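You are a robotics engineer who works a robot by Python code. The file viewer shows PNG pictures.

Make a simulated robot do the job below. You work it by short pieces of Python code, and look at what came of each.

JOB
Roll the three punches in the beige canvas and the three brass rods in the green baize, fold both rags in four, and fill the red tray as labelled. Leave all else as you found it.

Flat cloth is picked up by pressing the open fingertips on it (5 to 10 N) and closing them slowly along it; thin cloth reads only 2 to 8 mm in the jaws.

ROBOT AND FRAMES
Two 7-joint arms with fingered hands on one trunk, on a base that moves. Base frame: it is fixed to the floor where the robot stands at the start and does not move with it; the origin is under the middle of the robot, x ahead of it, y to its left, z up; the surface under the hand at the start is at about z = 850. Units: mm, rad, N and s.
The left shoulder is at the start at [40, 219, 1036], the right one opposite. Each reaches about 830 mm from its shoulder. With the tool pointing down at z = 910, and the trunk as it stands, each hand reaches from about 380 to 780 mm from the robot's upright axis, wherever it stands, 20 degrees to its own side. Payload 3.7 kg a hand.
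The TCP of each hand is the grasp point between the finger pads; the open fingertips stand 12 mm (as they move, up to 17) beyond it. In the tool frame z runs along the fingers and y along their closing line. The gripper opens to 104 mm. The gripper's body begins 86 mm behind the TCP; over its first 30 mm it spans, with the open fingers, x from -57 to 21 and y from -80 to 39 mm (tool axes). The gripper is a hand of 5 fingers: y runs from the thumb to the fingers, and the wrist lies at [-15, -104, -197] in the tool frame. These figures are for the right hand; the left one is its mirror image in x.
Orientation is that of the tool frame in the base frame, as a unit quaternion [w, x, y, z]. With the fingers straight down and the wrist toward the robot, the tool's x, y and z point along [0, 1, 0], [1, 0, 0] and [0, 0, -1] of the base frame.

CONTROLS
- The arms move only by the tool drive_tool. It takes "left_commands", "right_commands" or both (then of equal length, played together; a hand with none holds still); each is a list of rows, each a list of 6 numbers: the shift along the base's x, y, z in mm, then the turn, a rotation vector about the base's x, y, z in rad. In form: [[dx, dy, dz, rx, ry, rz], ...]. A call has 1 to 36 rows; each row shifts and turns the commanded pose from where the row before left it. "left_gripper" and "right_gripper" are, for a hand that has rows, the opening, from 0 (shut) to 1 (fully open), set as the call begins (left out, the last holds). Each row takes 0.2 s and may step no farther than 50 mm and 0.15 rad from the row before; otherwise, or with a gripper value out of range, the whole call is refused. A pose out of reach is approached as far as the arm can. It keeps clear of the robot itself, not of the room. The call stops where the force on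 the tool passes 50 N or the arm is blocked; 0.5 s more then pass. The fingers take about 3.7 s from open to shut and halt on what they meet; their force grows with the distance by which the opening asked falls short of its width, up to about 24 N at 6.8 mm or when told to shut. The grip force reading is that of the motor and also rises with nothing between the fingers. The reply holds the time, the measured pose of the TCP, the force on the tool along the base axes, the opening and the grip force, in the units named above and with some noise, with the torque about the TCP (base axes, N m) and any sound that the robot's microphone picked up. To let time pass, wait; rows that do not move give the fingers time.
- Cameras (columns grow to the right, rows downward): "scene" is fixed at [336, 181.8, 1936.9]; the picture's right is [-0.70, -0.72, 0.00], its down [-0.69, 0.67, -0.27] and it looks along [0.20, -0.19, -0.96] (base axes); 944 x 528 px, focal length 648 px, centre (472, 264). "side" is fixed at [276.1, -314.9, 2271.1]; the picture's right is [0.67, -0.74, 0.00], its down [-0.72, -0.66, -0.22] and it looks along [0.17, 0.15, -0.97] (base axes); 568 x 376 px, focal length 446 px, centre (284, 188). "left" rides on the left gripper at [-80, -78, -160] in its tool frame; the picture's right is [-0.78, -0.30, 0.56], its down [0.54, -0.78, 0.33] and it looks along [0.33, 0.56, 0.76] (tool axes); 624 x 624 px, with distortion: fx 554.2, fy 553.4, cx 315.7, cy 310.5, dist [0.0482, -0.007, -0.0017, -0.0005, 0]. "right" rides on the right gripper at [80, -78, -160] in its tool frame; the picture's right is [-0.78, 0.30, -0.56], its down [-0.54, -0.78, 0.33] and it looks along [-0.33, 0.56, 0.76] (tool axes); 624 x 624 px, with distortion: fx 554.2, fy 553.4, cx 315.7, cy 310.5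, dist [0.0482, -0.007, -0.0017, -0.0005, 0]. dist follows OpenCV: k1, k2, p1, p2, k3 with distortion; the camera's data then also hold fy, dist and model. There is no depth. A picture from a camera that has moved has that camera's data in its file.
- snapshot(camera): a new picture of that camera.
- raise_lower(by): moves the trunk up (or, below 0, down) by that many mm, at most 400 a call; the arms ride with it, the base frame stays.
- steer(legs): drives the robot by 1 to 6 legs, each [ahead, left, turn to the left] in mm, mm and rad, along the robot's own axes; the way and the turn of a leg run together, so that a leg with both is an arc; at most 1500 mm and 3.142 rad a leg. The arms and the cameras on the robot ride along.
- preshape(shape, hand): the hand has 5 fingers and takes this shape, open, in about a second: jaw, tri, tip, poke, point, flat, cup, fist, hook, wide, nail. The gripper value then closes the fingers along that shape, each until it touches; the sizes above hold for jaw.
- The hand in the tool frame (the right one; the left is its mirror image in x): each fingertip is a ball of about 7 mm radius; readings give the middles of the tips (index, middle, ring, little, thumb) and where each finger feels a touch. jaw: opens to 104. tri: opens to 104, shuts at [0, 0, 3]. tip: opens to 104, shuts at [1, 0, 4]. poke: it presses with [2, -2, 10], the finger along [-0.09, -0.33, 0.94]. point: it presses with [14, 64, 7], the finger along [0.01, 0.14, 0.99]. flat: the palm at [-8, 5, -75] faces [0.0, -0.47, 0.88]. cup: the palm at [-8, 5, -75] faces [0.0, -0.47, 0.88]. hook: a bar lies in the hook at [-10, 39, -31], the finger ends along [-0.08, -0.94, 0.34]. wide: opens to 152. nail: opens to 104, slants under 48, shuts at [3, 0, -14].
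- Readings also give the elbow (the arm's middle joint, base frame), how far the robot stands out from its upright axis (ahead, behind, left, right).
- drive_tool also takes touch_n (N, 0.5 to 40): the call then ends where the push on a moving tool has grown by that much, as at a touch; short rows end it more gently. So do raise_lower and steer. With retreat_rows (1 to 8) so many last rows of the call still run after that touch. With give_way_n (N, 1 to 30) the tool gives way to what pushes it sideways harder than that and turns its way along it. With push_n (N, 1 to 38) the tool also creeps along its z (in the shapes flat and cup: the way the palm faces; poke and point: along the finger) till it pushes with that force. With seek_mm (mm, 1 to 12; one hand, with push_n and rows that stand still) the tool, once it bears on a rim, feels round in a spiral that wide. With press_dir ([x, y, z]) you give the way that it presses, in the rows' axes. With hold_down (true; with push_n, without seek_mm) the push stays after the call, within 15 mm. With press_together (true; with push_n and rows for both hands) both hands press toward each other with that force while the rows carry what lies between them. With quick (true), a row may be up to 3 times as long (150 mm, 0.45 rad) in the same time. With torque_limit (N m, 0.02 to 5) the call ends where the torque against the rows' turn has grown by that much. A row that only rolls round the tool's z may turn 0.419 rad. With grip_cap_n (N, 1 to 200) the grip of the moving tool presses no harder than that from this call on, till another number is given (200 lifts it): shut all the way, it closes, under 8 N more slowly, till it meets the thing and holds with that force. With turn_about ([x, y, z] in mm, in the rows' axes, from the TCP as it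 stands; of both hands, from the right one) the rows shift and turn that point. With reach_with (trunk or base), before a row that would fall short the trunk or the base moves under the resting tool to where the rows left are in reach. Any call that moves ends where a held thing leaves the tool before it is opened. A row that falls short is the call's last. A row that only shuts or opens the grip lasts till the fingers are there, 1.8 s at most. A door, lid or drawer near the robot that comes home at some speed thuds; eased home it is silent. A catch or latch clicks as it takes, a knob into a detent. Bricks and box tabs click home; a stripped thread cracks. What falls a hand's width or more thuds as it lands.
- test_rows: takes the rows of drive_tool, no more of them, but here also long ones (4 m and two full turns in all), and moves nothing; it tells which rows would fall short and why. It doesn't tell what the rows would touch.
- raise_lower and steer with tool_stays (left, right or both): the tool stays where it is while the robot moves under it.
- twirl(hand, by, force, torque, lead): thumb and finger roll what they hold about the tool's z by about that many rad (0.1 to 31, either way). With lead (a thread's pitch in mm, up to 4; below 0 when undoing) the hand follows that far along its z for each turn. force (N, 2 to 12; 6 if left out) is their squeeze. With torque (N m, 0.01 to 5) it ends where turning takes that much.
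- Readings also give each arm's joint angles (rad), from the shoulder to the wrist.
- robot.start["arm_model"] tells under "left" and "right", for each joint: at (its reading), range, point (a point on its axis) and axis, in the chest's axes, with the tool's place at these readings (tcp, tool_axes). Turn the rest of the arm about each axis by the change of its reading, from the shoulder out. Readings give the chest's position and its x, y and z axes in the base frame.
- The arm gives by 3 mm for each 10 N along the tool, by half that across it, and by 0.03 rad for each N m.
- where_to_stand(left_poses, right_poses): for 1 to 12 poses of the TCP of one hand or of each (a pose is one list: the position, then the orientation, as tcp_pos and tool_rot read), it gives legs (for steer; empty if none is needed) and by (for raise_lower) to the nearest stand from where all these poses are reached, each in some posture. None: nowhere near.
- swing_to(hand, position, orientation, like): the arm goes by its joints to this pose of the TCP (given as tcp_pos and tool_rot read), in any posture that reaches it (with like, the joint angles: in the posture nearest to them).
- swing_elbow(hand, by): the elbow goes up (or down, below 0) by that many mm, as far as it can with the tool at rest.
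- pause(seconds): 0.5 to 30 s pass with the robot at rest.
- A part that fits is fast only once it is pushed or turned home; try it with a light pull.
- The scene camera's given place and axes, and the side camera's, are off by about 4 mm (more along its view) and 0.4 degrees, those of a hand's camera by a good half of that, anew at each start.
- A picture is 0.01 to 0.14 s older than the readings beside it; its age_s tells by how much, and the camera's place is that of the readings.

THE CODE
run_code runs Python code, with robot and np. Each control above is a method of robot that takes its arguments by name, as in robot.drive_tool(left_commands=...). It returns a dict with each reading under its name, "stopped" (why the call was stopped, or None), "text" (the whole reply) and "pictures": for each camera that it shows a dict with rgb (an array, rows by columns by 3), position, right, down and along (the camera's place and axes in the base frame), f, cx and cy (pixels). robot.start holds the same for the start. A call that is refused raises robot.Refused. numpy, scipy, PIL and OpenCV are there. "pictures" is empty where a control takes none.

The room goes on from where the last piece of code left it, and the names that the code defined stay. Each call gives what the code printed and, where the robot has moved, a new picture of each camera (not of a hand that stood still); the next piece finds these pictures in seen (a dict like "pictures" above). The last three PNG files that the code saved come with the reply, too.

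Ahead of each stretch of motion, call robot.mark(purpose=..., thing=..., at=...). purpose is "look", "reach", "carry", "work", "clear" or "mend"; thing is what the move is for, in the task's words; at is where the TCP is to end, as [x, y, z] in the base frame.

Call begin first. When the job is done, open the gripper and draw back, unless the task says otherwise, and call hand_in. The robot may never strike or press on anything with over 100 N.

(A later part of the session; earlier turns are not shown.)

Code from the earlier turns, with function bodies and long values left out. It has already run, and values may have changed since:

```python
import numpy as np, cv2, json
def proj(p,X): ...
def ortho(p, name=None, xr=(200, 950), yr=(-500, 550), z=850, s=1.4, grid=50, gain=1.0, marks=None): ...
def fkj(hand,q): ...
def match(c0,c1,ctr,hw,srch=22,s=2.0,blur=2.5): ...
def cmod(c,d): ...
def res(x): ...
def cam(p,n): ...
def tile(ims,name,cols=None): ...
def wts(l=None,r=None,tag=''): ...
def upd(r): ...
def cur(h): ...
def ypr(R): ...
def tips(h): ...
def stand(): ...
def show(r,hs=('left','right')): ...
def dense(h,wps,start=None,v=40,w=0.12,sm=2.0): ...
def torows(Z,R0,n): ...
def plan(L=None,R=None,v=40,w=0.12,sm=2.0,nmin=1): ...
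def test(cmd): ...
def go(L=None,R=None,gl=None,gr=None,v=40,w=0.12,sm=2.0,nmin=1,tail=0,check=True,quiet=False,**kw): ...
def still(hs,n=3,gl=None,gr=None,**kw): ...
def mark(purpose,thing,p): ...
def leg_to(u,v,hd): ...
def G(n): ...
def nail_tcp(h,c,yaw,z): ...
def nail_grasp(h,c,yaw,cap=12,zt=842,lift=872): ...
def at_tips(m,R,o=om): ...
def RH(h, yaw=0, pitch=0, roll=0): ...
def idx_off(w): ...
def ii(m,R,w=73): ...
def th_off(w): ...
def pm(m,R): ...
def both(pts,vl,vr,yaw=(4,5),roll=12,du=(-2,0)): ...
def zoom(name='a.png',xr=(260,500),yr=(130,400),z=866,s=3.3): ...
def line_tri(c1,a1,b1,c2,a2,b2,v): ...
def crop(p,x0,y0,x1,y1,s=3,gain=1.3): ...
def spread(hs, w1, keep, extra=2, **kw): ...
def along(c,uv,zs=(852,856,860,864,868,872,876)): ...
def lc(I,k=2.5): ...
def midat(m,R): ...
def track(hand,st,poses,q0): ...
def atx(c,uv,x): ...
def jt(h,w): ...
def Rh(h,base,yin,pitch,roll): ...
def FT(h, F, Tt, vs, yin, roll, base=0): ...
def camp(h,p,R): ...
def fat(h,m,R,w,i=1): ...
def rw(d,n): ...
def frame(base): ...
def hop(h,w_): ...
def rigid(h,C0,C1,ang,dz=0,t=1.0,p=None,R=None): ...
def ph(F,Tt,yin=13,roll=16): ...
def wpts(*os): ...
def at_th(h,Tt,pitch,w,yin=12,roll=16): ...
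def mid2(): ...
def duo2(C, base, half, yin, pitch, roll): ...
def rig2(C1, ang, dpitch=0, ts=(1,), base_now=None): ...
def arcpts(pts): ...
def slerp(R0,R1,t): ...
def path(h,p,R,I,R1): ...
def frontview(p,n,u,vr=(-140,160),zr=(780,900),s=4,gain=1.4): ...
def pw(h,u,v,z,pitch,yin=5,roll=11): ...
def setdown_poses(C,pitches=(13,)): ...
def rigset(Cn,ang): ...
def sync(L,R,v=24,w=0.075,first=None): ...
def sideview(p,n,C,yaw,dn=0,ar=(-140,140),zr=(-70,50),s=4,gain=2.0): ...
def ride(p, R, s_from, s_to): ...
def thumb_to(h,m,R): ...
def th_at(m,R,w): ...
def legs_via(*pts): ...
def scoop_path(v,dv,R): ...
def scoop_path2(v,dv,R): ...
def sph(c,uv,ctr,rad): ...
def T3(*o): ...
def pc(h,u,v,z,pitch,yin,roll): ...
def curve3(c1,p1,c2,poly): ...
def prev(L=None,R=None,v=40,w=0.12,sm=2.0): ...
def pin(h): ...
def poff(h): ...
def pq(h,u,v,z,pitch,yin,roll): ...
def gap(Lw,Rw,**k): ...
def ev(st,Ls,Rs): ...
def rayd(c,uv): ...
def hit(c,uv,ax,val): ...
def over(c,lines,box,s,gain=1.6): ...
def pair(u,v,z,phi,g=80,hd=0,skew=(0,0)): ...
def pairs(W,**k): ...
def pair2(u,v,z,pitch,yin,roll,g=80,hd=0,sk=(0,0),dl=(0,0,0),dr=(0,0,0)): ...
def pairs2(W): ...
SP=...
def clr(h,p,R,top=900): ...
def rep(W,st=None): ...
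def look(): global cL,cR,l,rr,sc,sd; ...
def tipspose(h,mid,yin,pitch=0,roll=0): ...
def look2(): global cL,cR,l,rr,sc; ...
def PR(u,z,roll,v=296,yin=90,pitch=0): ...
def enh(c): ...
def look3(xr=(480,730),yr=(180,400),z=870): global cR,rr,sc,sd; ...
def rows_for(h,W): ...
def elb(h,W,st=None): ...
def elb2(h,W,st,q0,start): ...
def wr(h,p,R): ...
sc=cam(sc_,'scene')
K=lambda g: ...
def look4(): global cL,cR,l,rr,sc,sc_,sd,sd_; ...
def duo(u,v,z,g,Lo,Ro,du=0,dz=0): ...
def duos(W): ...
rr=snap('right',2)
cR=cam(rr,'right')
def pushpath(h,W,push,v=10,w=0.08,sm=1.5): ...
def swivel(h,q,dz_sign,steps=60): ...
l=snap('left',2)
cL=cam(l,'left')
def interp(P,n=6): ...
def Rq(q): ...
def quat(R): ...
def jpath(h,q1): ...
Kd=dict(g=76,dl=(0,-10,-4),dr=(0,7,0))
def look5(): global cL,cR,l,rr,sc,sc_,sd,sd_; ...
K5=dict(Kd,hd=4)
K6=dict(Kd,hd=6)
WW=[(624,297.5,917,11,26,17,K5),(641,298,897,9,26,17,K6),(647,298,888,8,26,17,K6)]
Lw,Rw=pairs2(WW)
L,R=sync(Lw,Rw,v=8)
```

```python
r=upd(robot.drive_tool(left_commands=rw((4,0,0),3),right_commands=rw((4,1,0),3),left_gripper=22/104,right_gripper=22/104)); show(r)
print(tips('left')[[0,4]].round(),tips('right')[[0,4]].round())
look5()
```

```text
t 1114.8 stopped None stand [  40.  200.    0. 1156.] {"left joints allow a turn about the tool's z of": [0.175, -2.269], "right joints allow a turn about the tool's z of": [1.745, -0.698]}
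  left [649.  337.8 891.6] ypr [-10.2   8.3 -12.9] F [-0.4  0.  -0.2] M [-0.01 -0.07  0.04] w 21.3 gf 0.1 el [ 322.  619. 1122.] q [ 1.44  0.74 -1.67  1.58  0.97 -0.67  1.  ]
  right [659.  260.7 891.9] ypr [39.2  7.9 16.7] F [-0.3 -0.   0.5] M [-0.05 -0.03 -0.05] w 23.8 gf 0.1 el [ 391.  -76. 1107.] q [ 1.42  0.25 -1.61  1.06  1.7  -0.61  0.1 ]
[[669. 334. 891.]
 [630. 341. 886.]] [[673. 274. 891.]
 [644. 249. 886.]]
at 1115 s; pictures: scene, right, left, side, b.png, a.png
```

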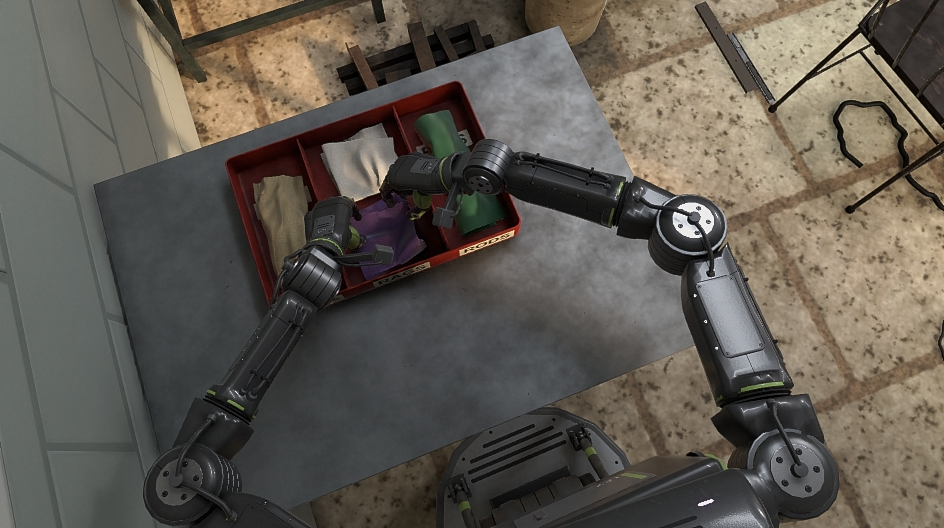

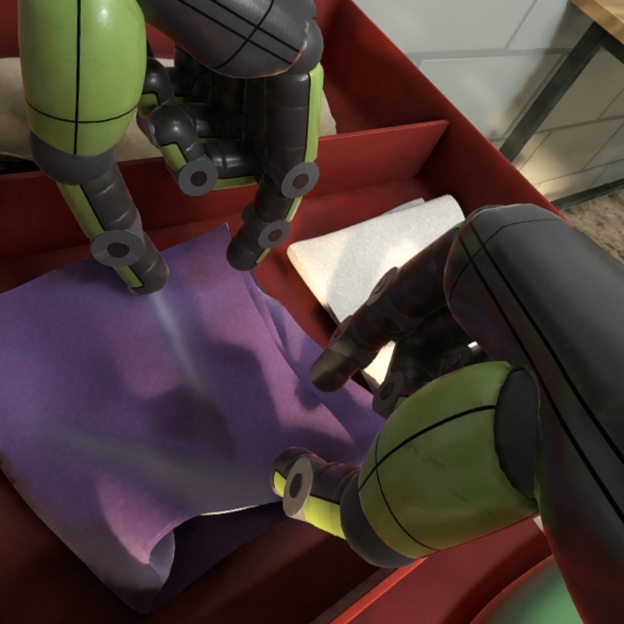

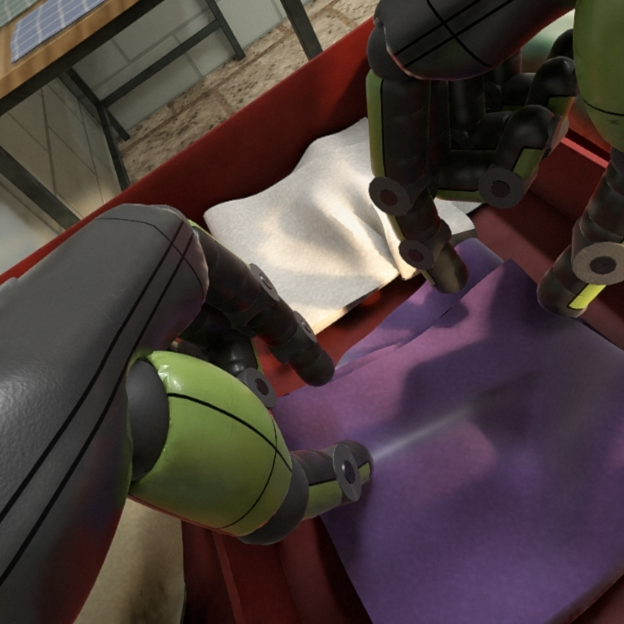

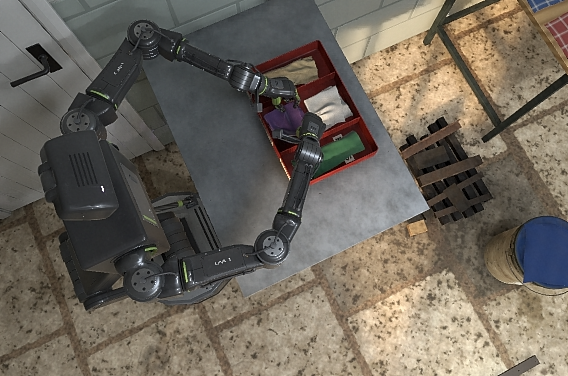

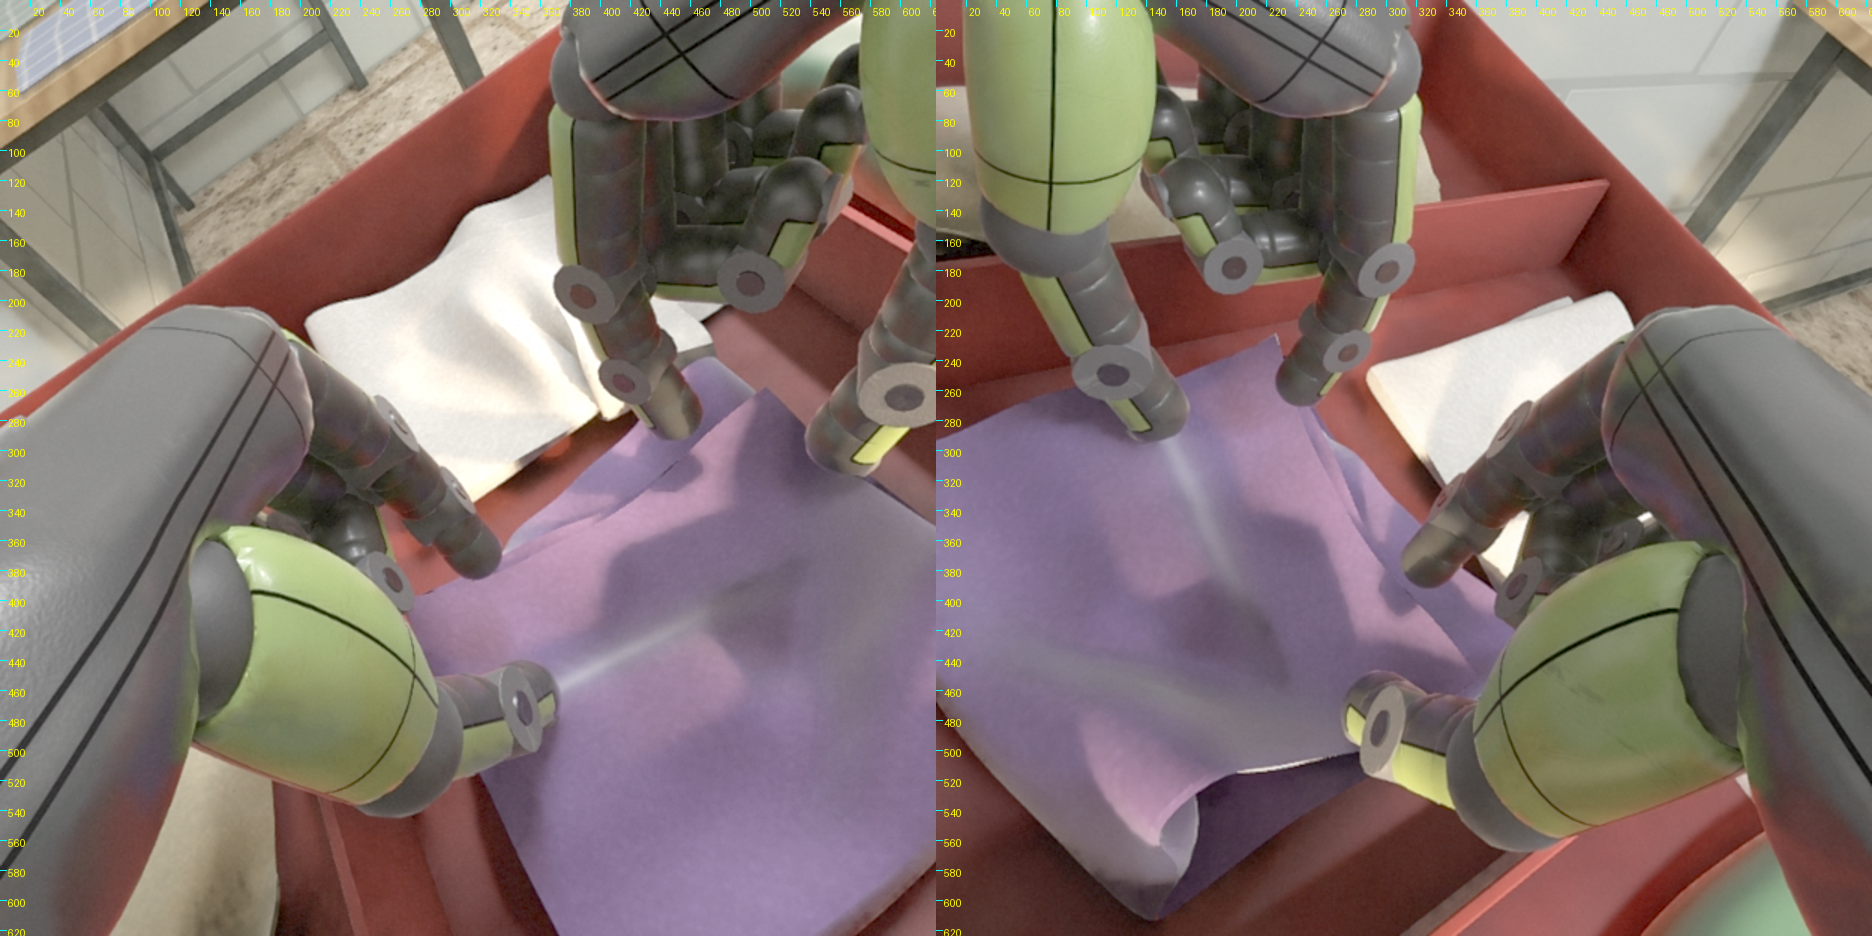

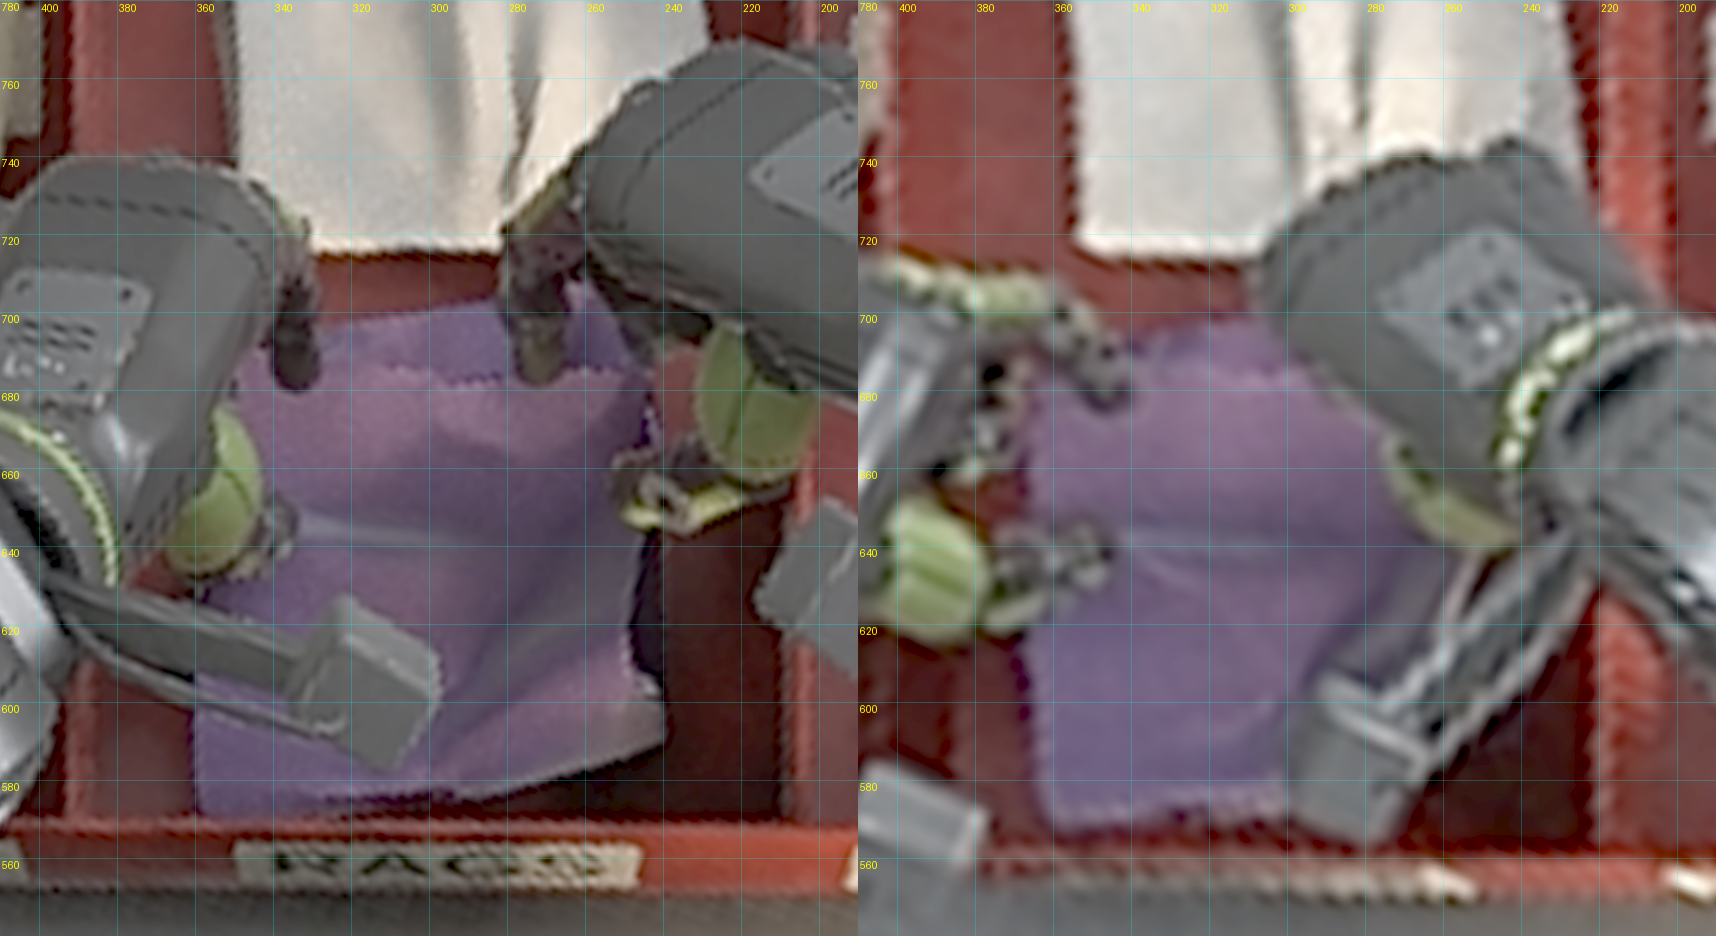

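```python
mark('clear','purple rag',(560,420,1010))
pL,RL_=cur('left'); pR,RR_=cur('right')
Lw=[(pL+[0,0,30],RL_),(pL+[-25,25,85],RH('left',12,14,11)),(np.array([560,395,1030.]),RH('left',5,25,5))]
Rw=[(pR+[0,2,28],RR_),(pR+[-15,6,50],RH('right',30,10,14)),(np.array([628,262,950.]),RH('right',25,12,12))]
L,R=sync(Lw,Rw,v=30)
prev(L,R)
r=go(L=L,R=R)
look5()
```

```text
left err 0.0 margin 0.29 elbows [[320, 620, 1100], [313, 627, 1095], [286, 656, 1103], [255, 681, 1108], [239, 691, 1112]]
Traceback (most recent call last):
  File "code449", line 6, in <module>
    prev(L,R)
    ~~~~^^^^^
  File "code291", line 11, in prev
    if h=='left' and (((E[:,0]<130)&(E[:,1]>630)).any() or (E[:,1]>685).any()): raise RuntimeError('left elbow too near the wall/door')
                                                                                ^^^^^^^^^^^^^^^^^^^^^^^^^^^^^^^^^^^^^^^^^^^^^^^^^^^^^^^
RuntimeError: left elbow too near the wall/door
at 1115 s; pictures: none, as the robot has not moved
```

```python
Lw=[(pL+[0,0,30],RL_),(pL+[0,20,85],RH('left',8,10,9)),(np.array([655,395,1035.]),RH('left',2,14,3))]
L,R=sync(Lw,Rw,v=30)
prev(L,R)
r=go(L=L,R=R)
look5()
```

```text
left err 0.0 margin 0.8 elbows [[320, 620, 1100], [317, 621, 1092], [315, 627, 1104], [313, 633, 1124], [312, 636, 1137]]
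right err 0.0 margin 0.64 elbows [[389, -74, 1086], [387, -75, 1080], [385, -89, 1084], [382, -98, 1078], [379, -101, 1072]]
cam dist [96, 95, 92, 86, 80, 82, 93, 102, 106] tcp dist [77, 77, 77, 82, 92, 108, 134, 152, 160]
t 1116.9 stopped None stand [  40.  200.    0. 1155.] {"left joints allow a turn about the tool's z of": [2.094, -2.443], "right joints allow a turn about the tool's z of": [1.92, -0.175]}
  left [ 656.   394.8 1035.2] ypr [-1.8 13.8 -3.2] F [-0.1 -0.4 -0.7] M [ 0.03 -0.06  0.07] w 22.4 gf 0.1 el [ 304.  638. 1191.] q [ 1.73  0.82 -1.64  1.72  0.98 -1.02  1.06]
  right [627.9 261.5 949.5] ypr [24.8 12.  12. ] F [-0.4 -0.3  0.6] M [-0.02 -0.03 -0.03] w 22.8 gf 0.0 el [ 387. -104. 1179.] q [ 1.66  0.33 -1.83  1.51  1.   -0.65  1.18]
at 1117 s; pictures: scene, right, left, side, b.png, a.png
```

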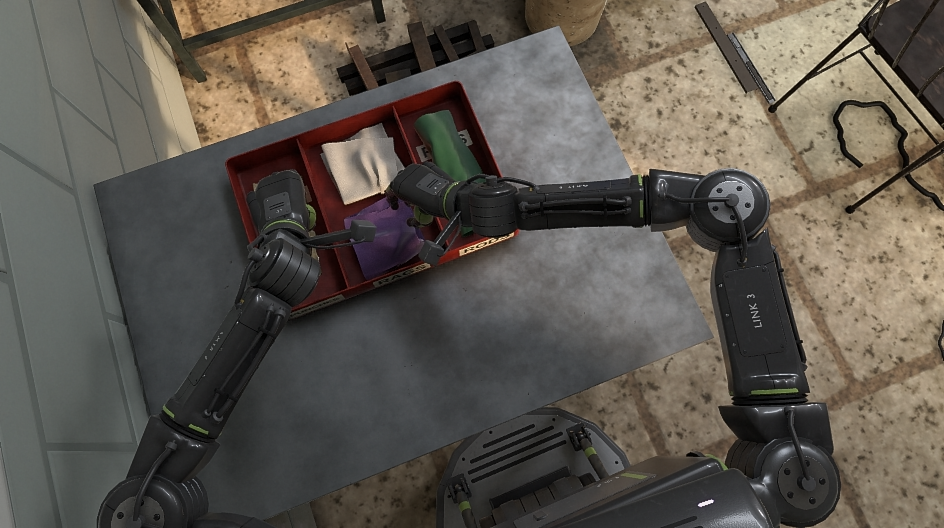

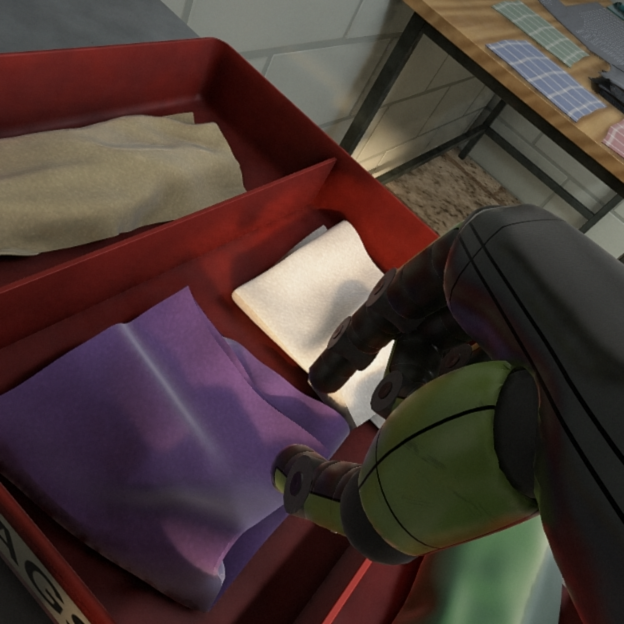

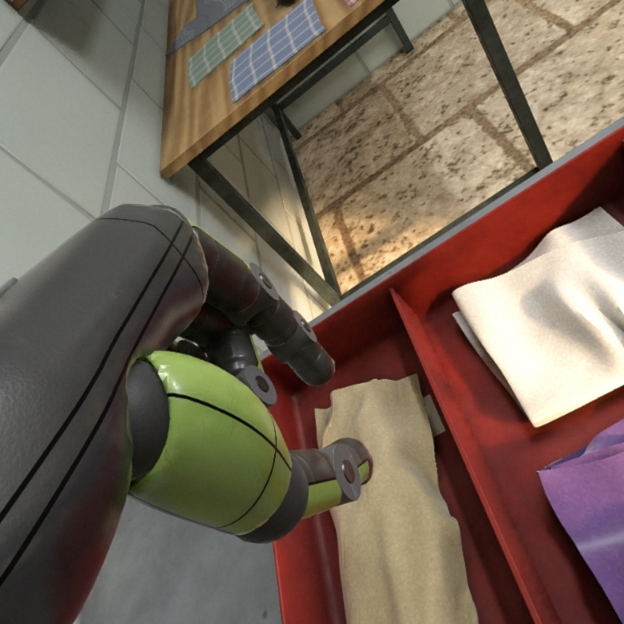

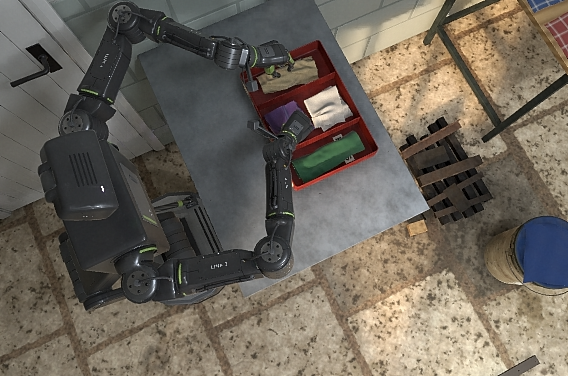

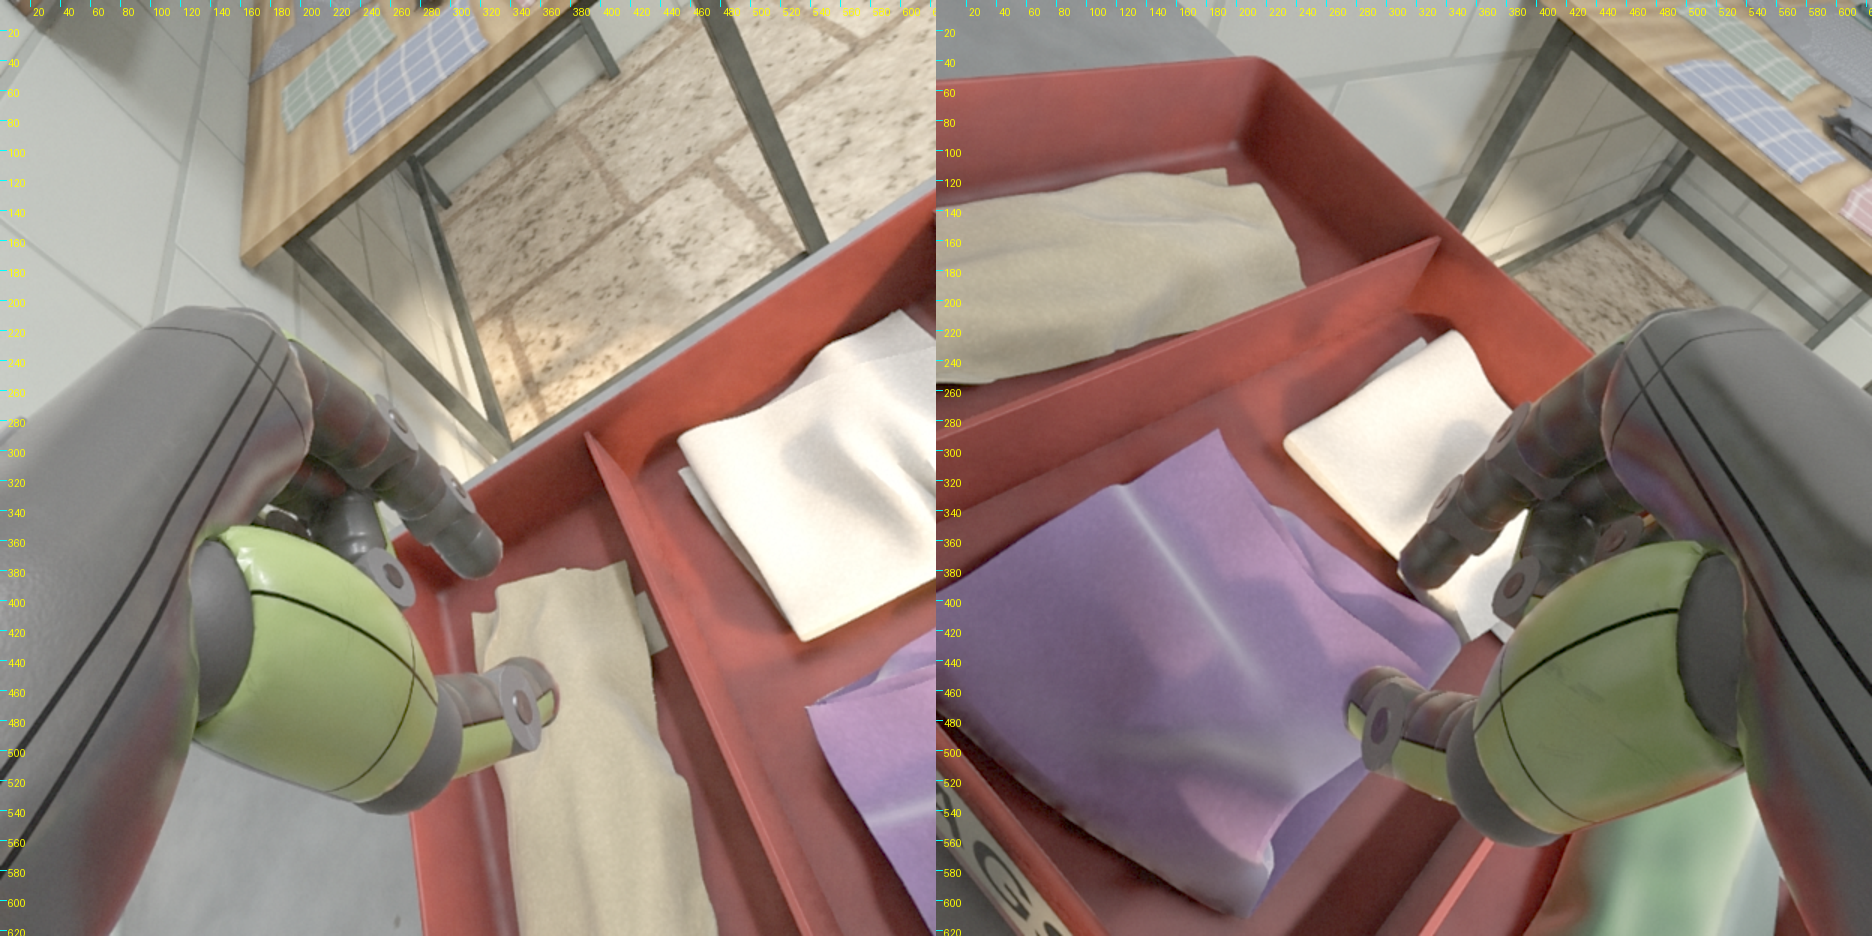

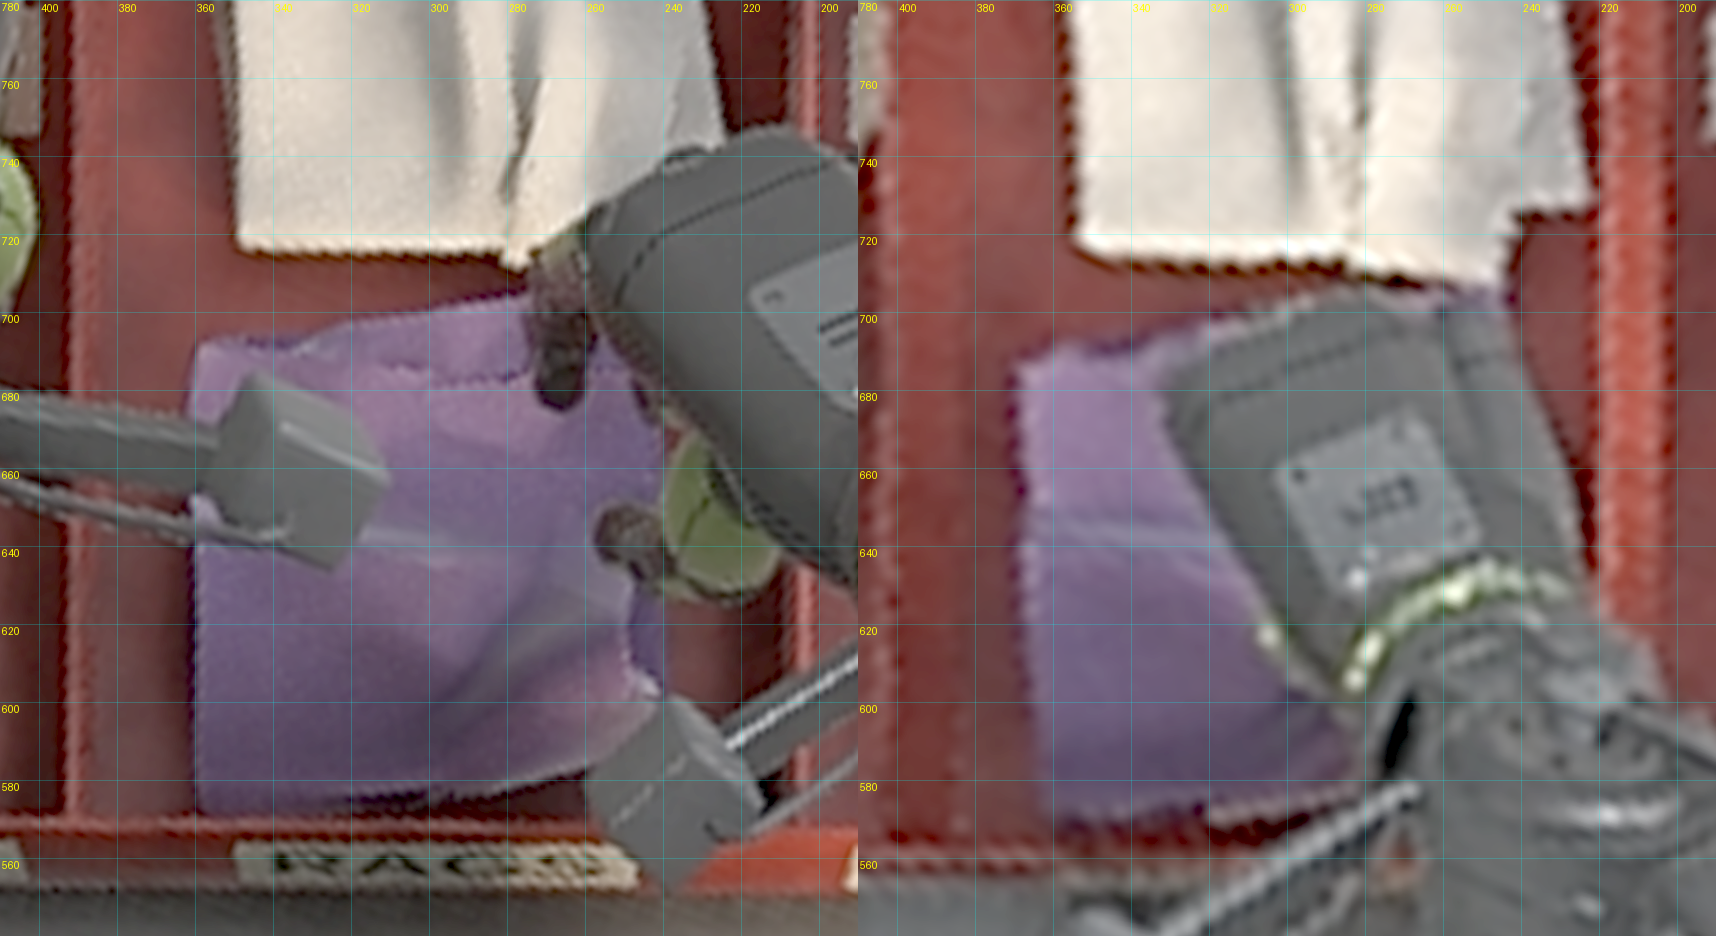

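```python
for px in [(224,560),(222,583),(208,611),(240,538),(275,511)]:
    print(px,[hit(cR,px,1,v).round(0).tolist() for v in (243,248,253)])
tile([crop(rr,100,380,400,624,3.2,2.2),crop(l,430,180,624,460,2.8,1.0)],'b.png',2)
ortho(sc,'a.png',xr=(680,870),yr=(200,390),z=862,s=5,grid=20,gain=0.9)
```

```text
(224, 560) [[625.0, 243.0, 829.0], [577.0, 248.0, 940.0], [528.0, 253.0, 1051.0]]
(222, 583) [[579.0, 243.0, 923.0], [549.0, 248.0, 996.0], [520.0, 253.0, 1069.0]]
(208, 611) [[560.0, 243.0, 951.0], [538.0, 248.0, 1013.0], [516.0, 253.0, 1074.0]]
(240, 538) [[656.0, 243.0, 793.0], [595.0, 248.0, 919.0], [534.0, 253.0, 1045.0]]
(275, 511) [[636.0, 243.0, 875.0], [583.0, 248.0, 968.0], [531.0, 253.0, 1060.0]]
at 1117 s; pictures: b.png, a.png
```

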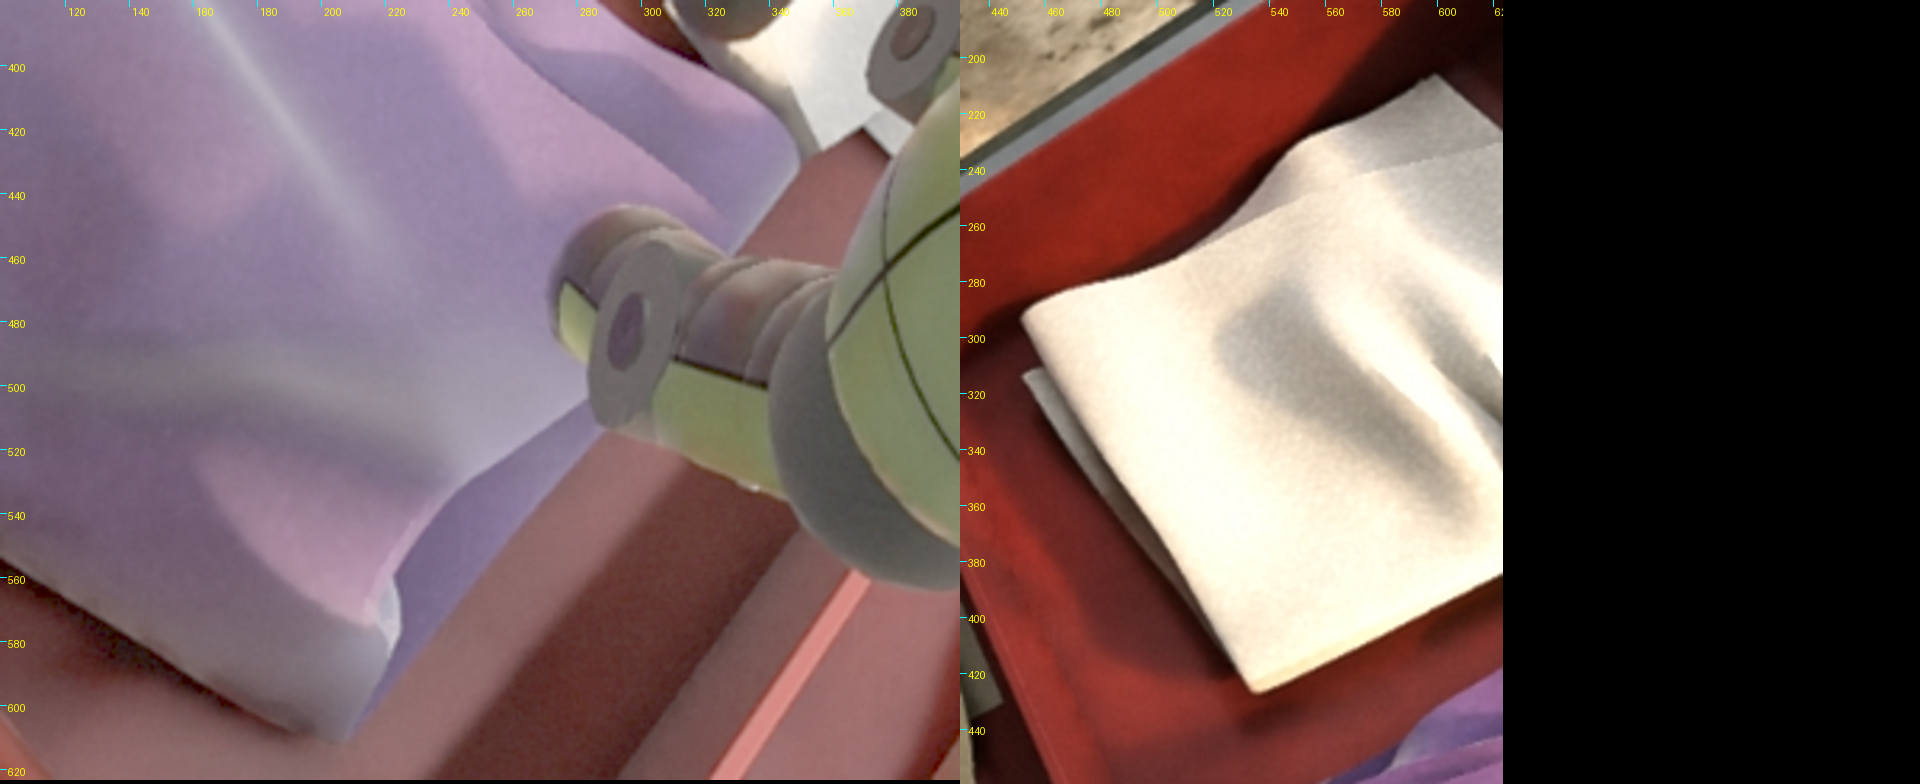

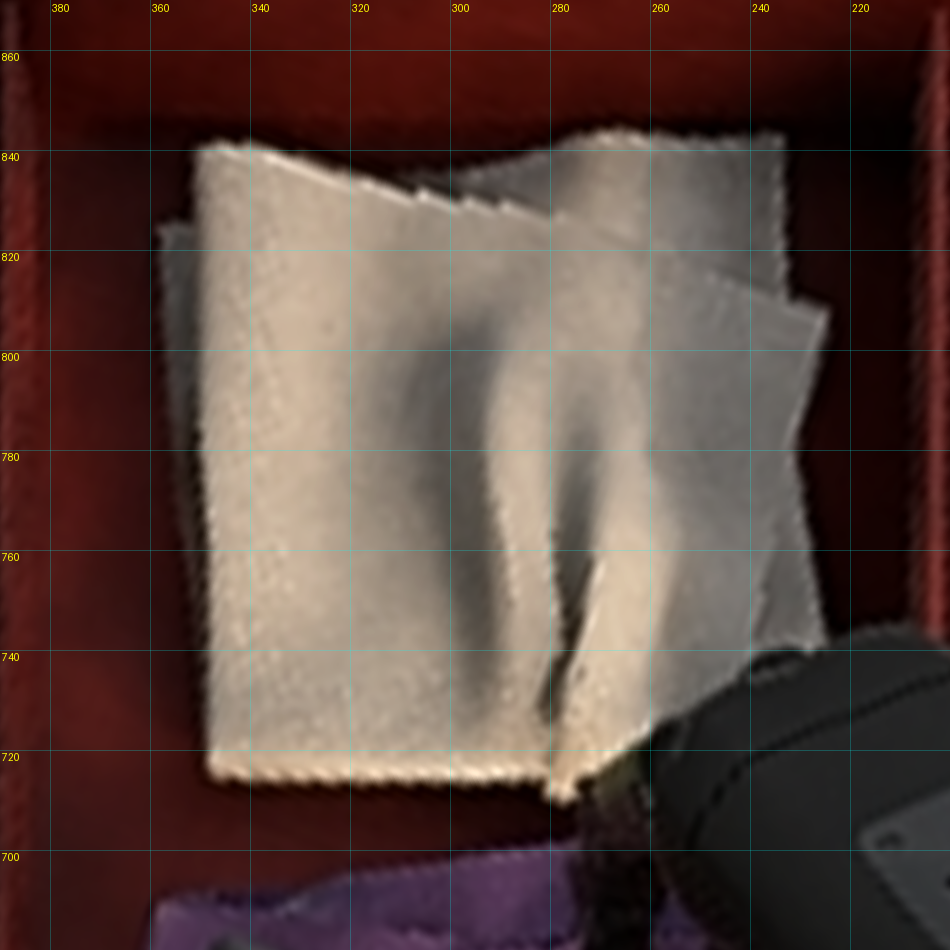

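```python
print('loop tip',T3((cR,(221,578)),(sc,proj(sc,np.array([604,244,857.])))))
print('ridge end',T3((cR,(240,535)),(sc,proj(sc,np.array([622,249,857.])))))
print('base',T3((cR,(208,611)),(sc,proj(sc,np.array([590,240,857.])))))
print('top-left corner',T3((cR,(188,286)),(cL,(538,471))))
print('white near-left',T3((cR,(232,295)),(cL,(535,426))),'white far-left',T3((cR,(345,220)),(cL,(452,293))))
for u in (595,605,615): print(u,hit(cR,(221,578),0,u).round(0),hit(cR,(240,535),0,u).round(0))
```

```text
loop tip (array([588., 245., 903.]), [array([-2.6, -4.4]), array([ 1. , -0.2])])
ridge end (array([614., 249., 881.]), [array([-2.6, -2.4]), array([ 0.7, -0.3])])
base (array([546., 247., 992.]), [array([-0.1, -2.9]), array([0.3, 0.1])])
top-left corner (array([677., 355., 887.]), [array([-8. , -0.3]), array([ 1.4, -7.6])])
white near-left (array([709., 346., 869.]), [array([-7.5, -0.4]), array([ 1.7, -7.2])]) white far-left (array([819., 346., 883.]), [array([-7.2, -0.6]), array([ 2.2, -6.7])])
595 [595. 242. 886.] [595. 249. 920.]
605 [605. 240. 861.] [605. 248. 899.]
615 [615. 239. 837.] [615. 247. 879.]
at 1117 s; pictures: none, as the robot has not moved
```

```python
print(SP.shape); print(SP.round(0).tolist())
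for yin,pitch,roll in [(25,12,12),(25,6,5),(10,6,5),(40,6,5),(25,6,0)]:
    Rr_=RH('right',yin,pitch,roll)
    print(yin,pitch,roll,[clr('right',*th_at(m,Rr_,22)) for m in [(596,258,905),(604,258,885),(610,258,872)]], int(np.linalg.norm(camp('right',*th_at((596,258,905),Rr_,22))-camp('left',*cur('left')))))
```

```text
(9, 3)
[[-11.0, -1.0, -37.0], [-28.0, -1.0, -38.0], [-43.0, -3.0, -42.0], [-11.0, 25.0, -42.0], [-28.0, 25.0, -42.0], [-43.0, 18.0, -47.0], [-11.0, -14.0, -54.0], [-28.0, -14.0, -54.0], [-43.0, -14.0, -56.0]]
25 12 12 [33, 13, 0] 139
25 6 5 [39, 19, 7] 123
10 6 5 [38, 18, 5] 114
40 6 5 [41, 23, 13] 135
25 6 0 [43, 24, 12] 127
at 1117 s; pictures: none, as the robot has not moved
```

```python
mark('work','purple rag',(625,266,872))
Rp=RH('right',30,6,4)
W=[th_at((599,256,918),Rp,22)]
prev(None,W)
r=go(R=W,v=20,quiet=True)
W=[th_at((603,256,895),Rp,22),th_at((610,256,872),Rp,22)]
r=go(R=W,v=6,touch_n=3)
print(tips('right')[[0,4]].round())
look5()
```

```text
right err 0.0 margin 0.67 elbows [[388, -108, 1138], [386, -105, 1105], [386, -95, 1091], [386, -85, 1083], [386, -81, 1079]]
cam dist [107, 107, 108, 109, 110, 112, 114, 116, 116] tcp dist [160, 161, 162, 164, 168, 171, 173, 175, 176]
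t 1120.8 stopped None stand [  40.  200.    0. 1157.] {"right joints allow a turn about the tool's z of": [1.745, -0.175]}
  right [625.6 265.2 877.7] ypr [29.8  6.2  4.2] F [-0.7 -0.2  0.7] M [-0.01 -0.07 -0.05] w 22.8 gf 0.1 el [ 396.  -67. 1157.] q [ 1.59  0.22 -1.92  1.37  1.04 -0.65  1.03]
[[641. 275. 876.]
 [609. 257. 873.]]
at 1121 s; pictures: scene, right, side, b.png, a.png
```

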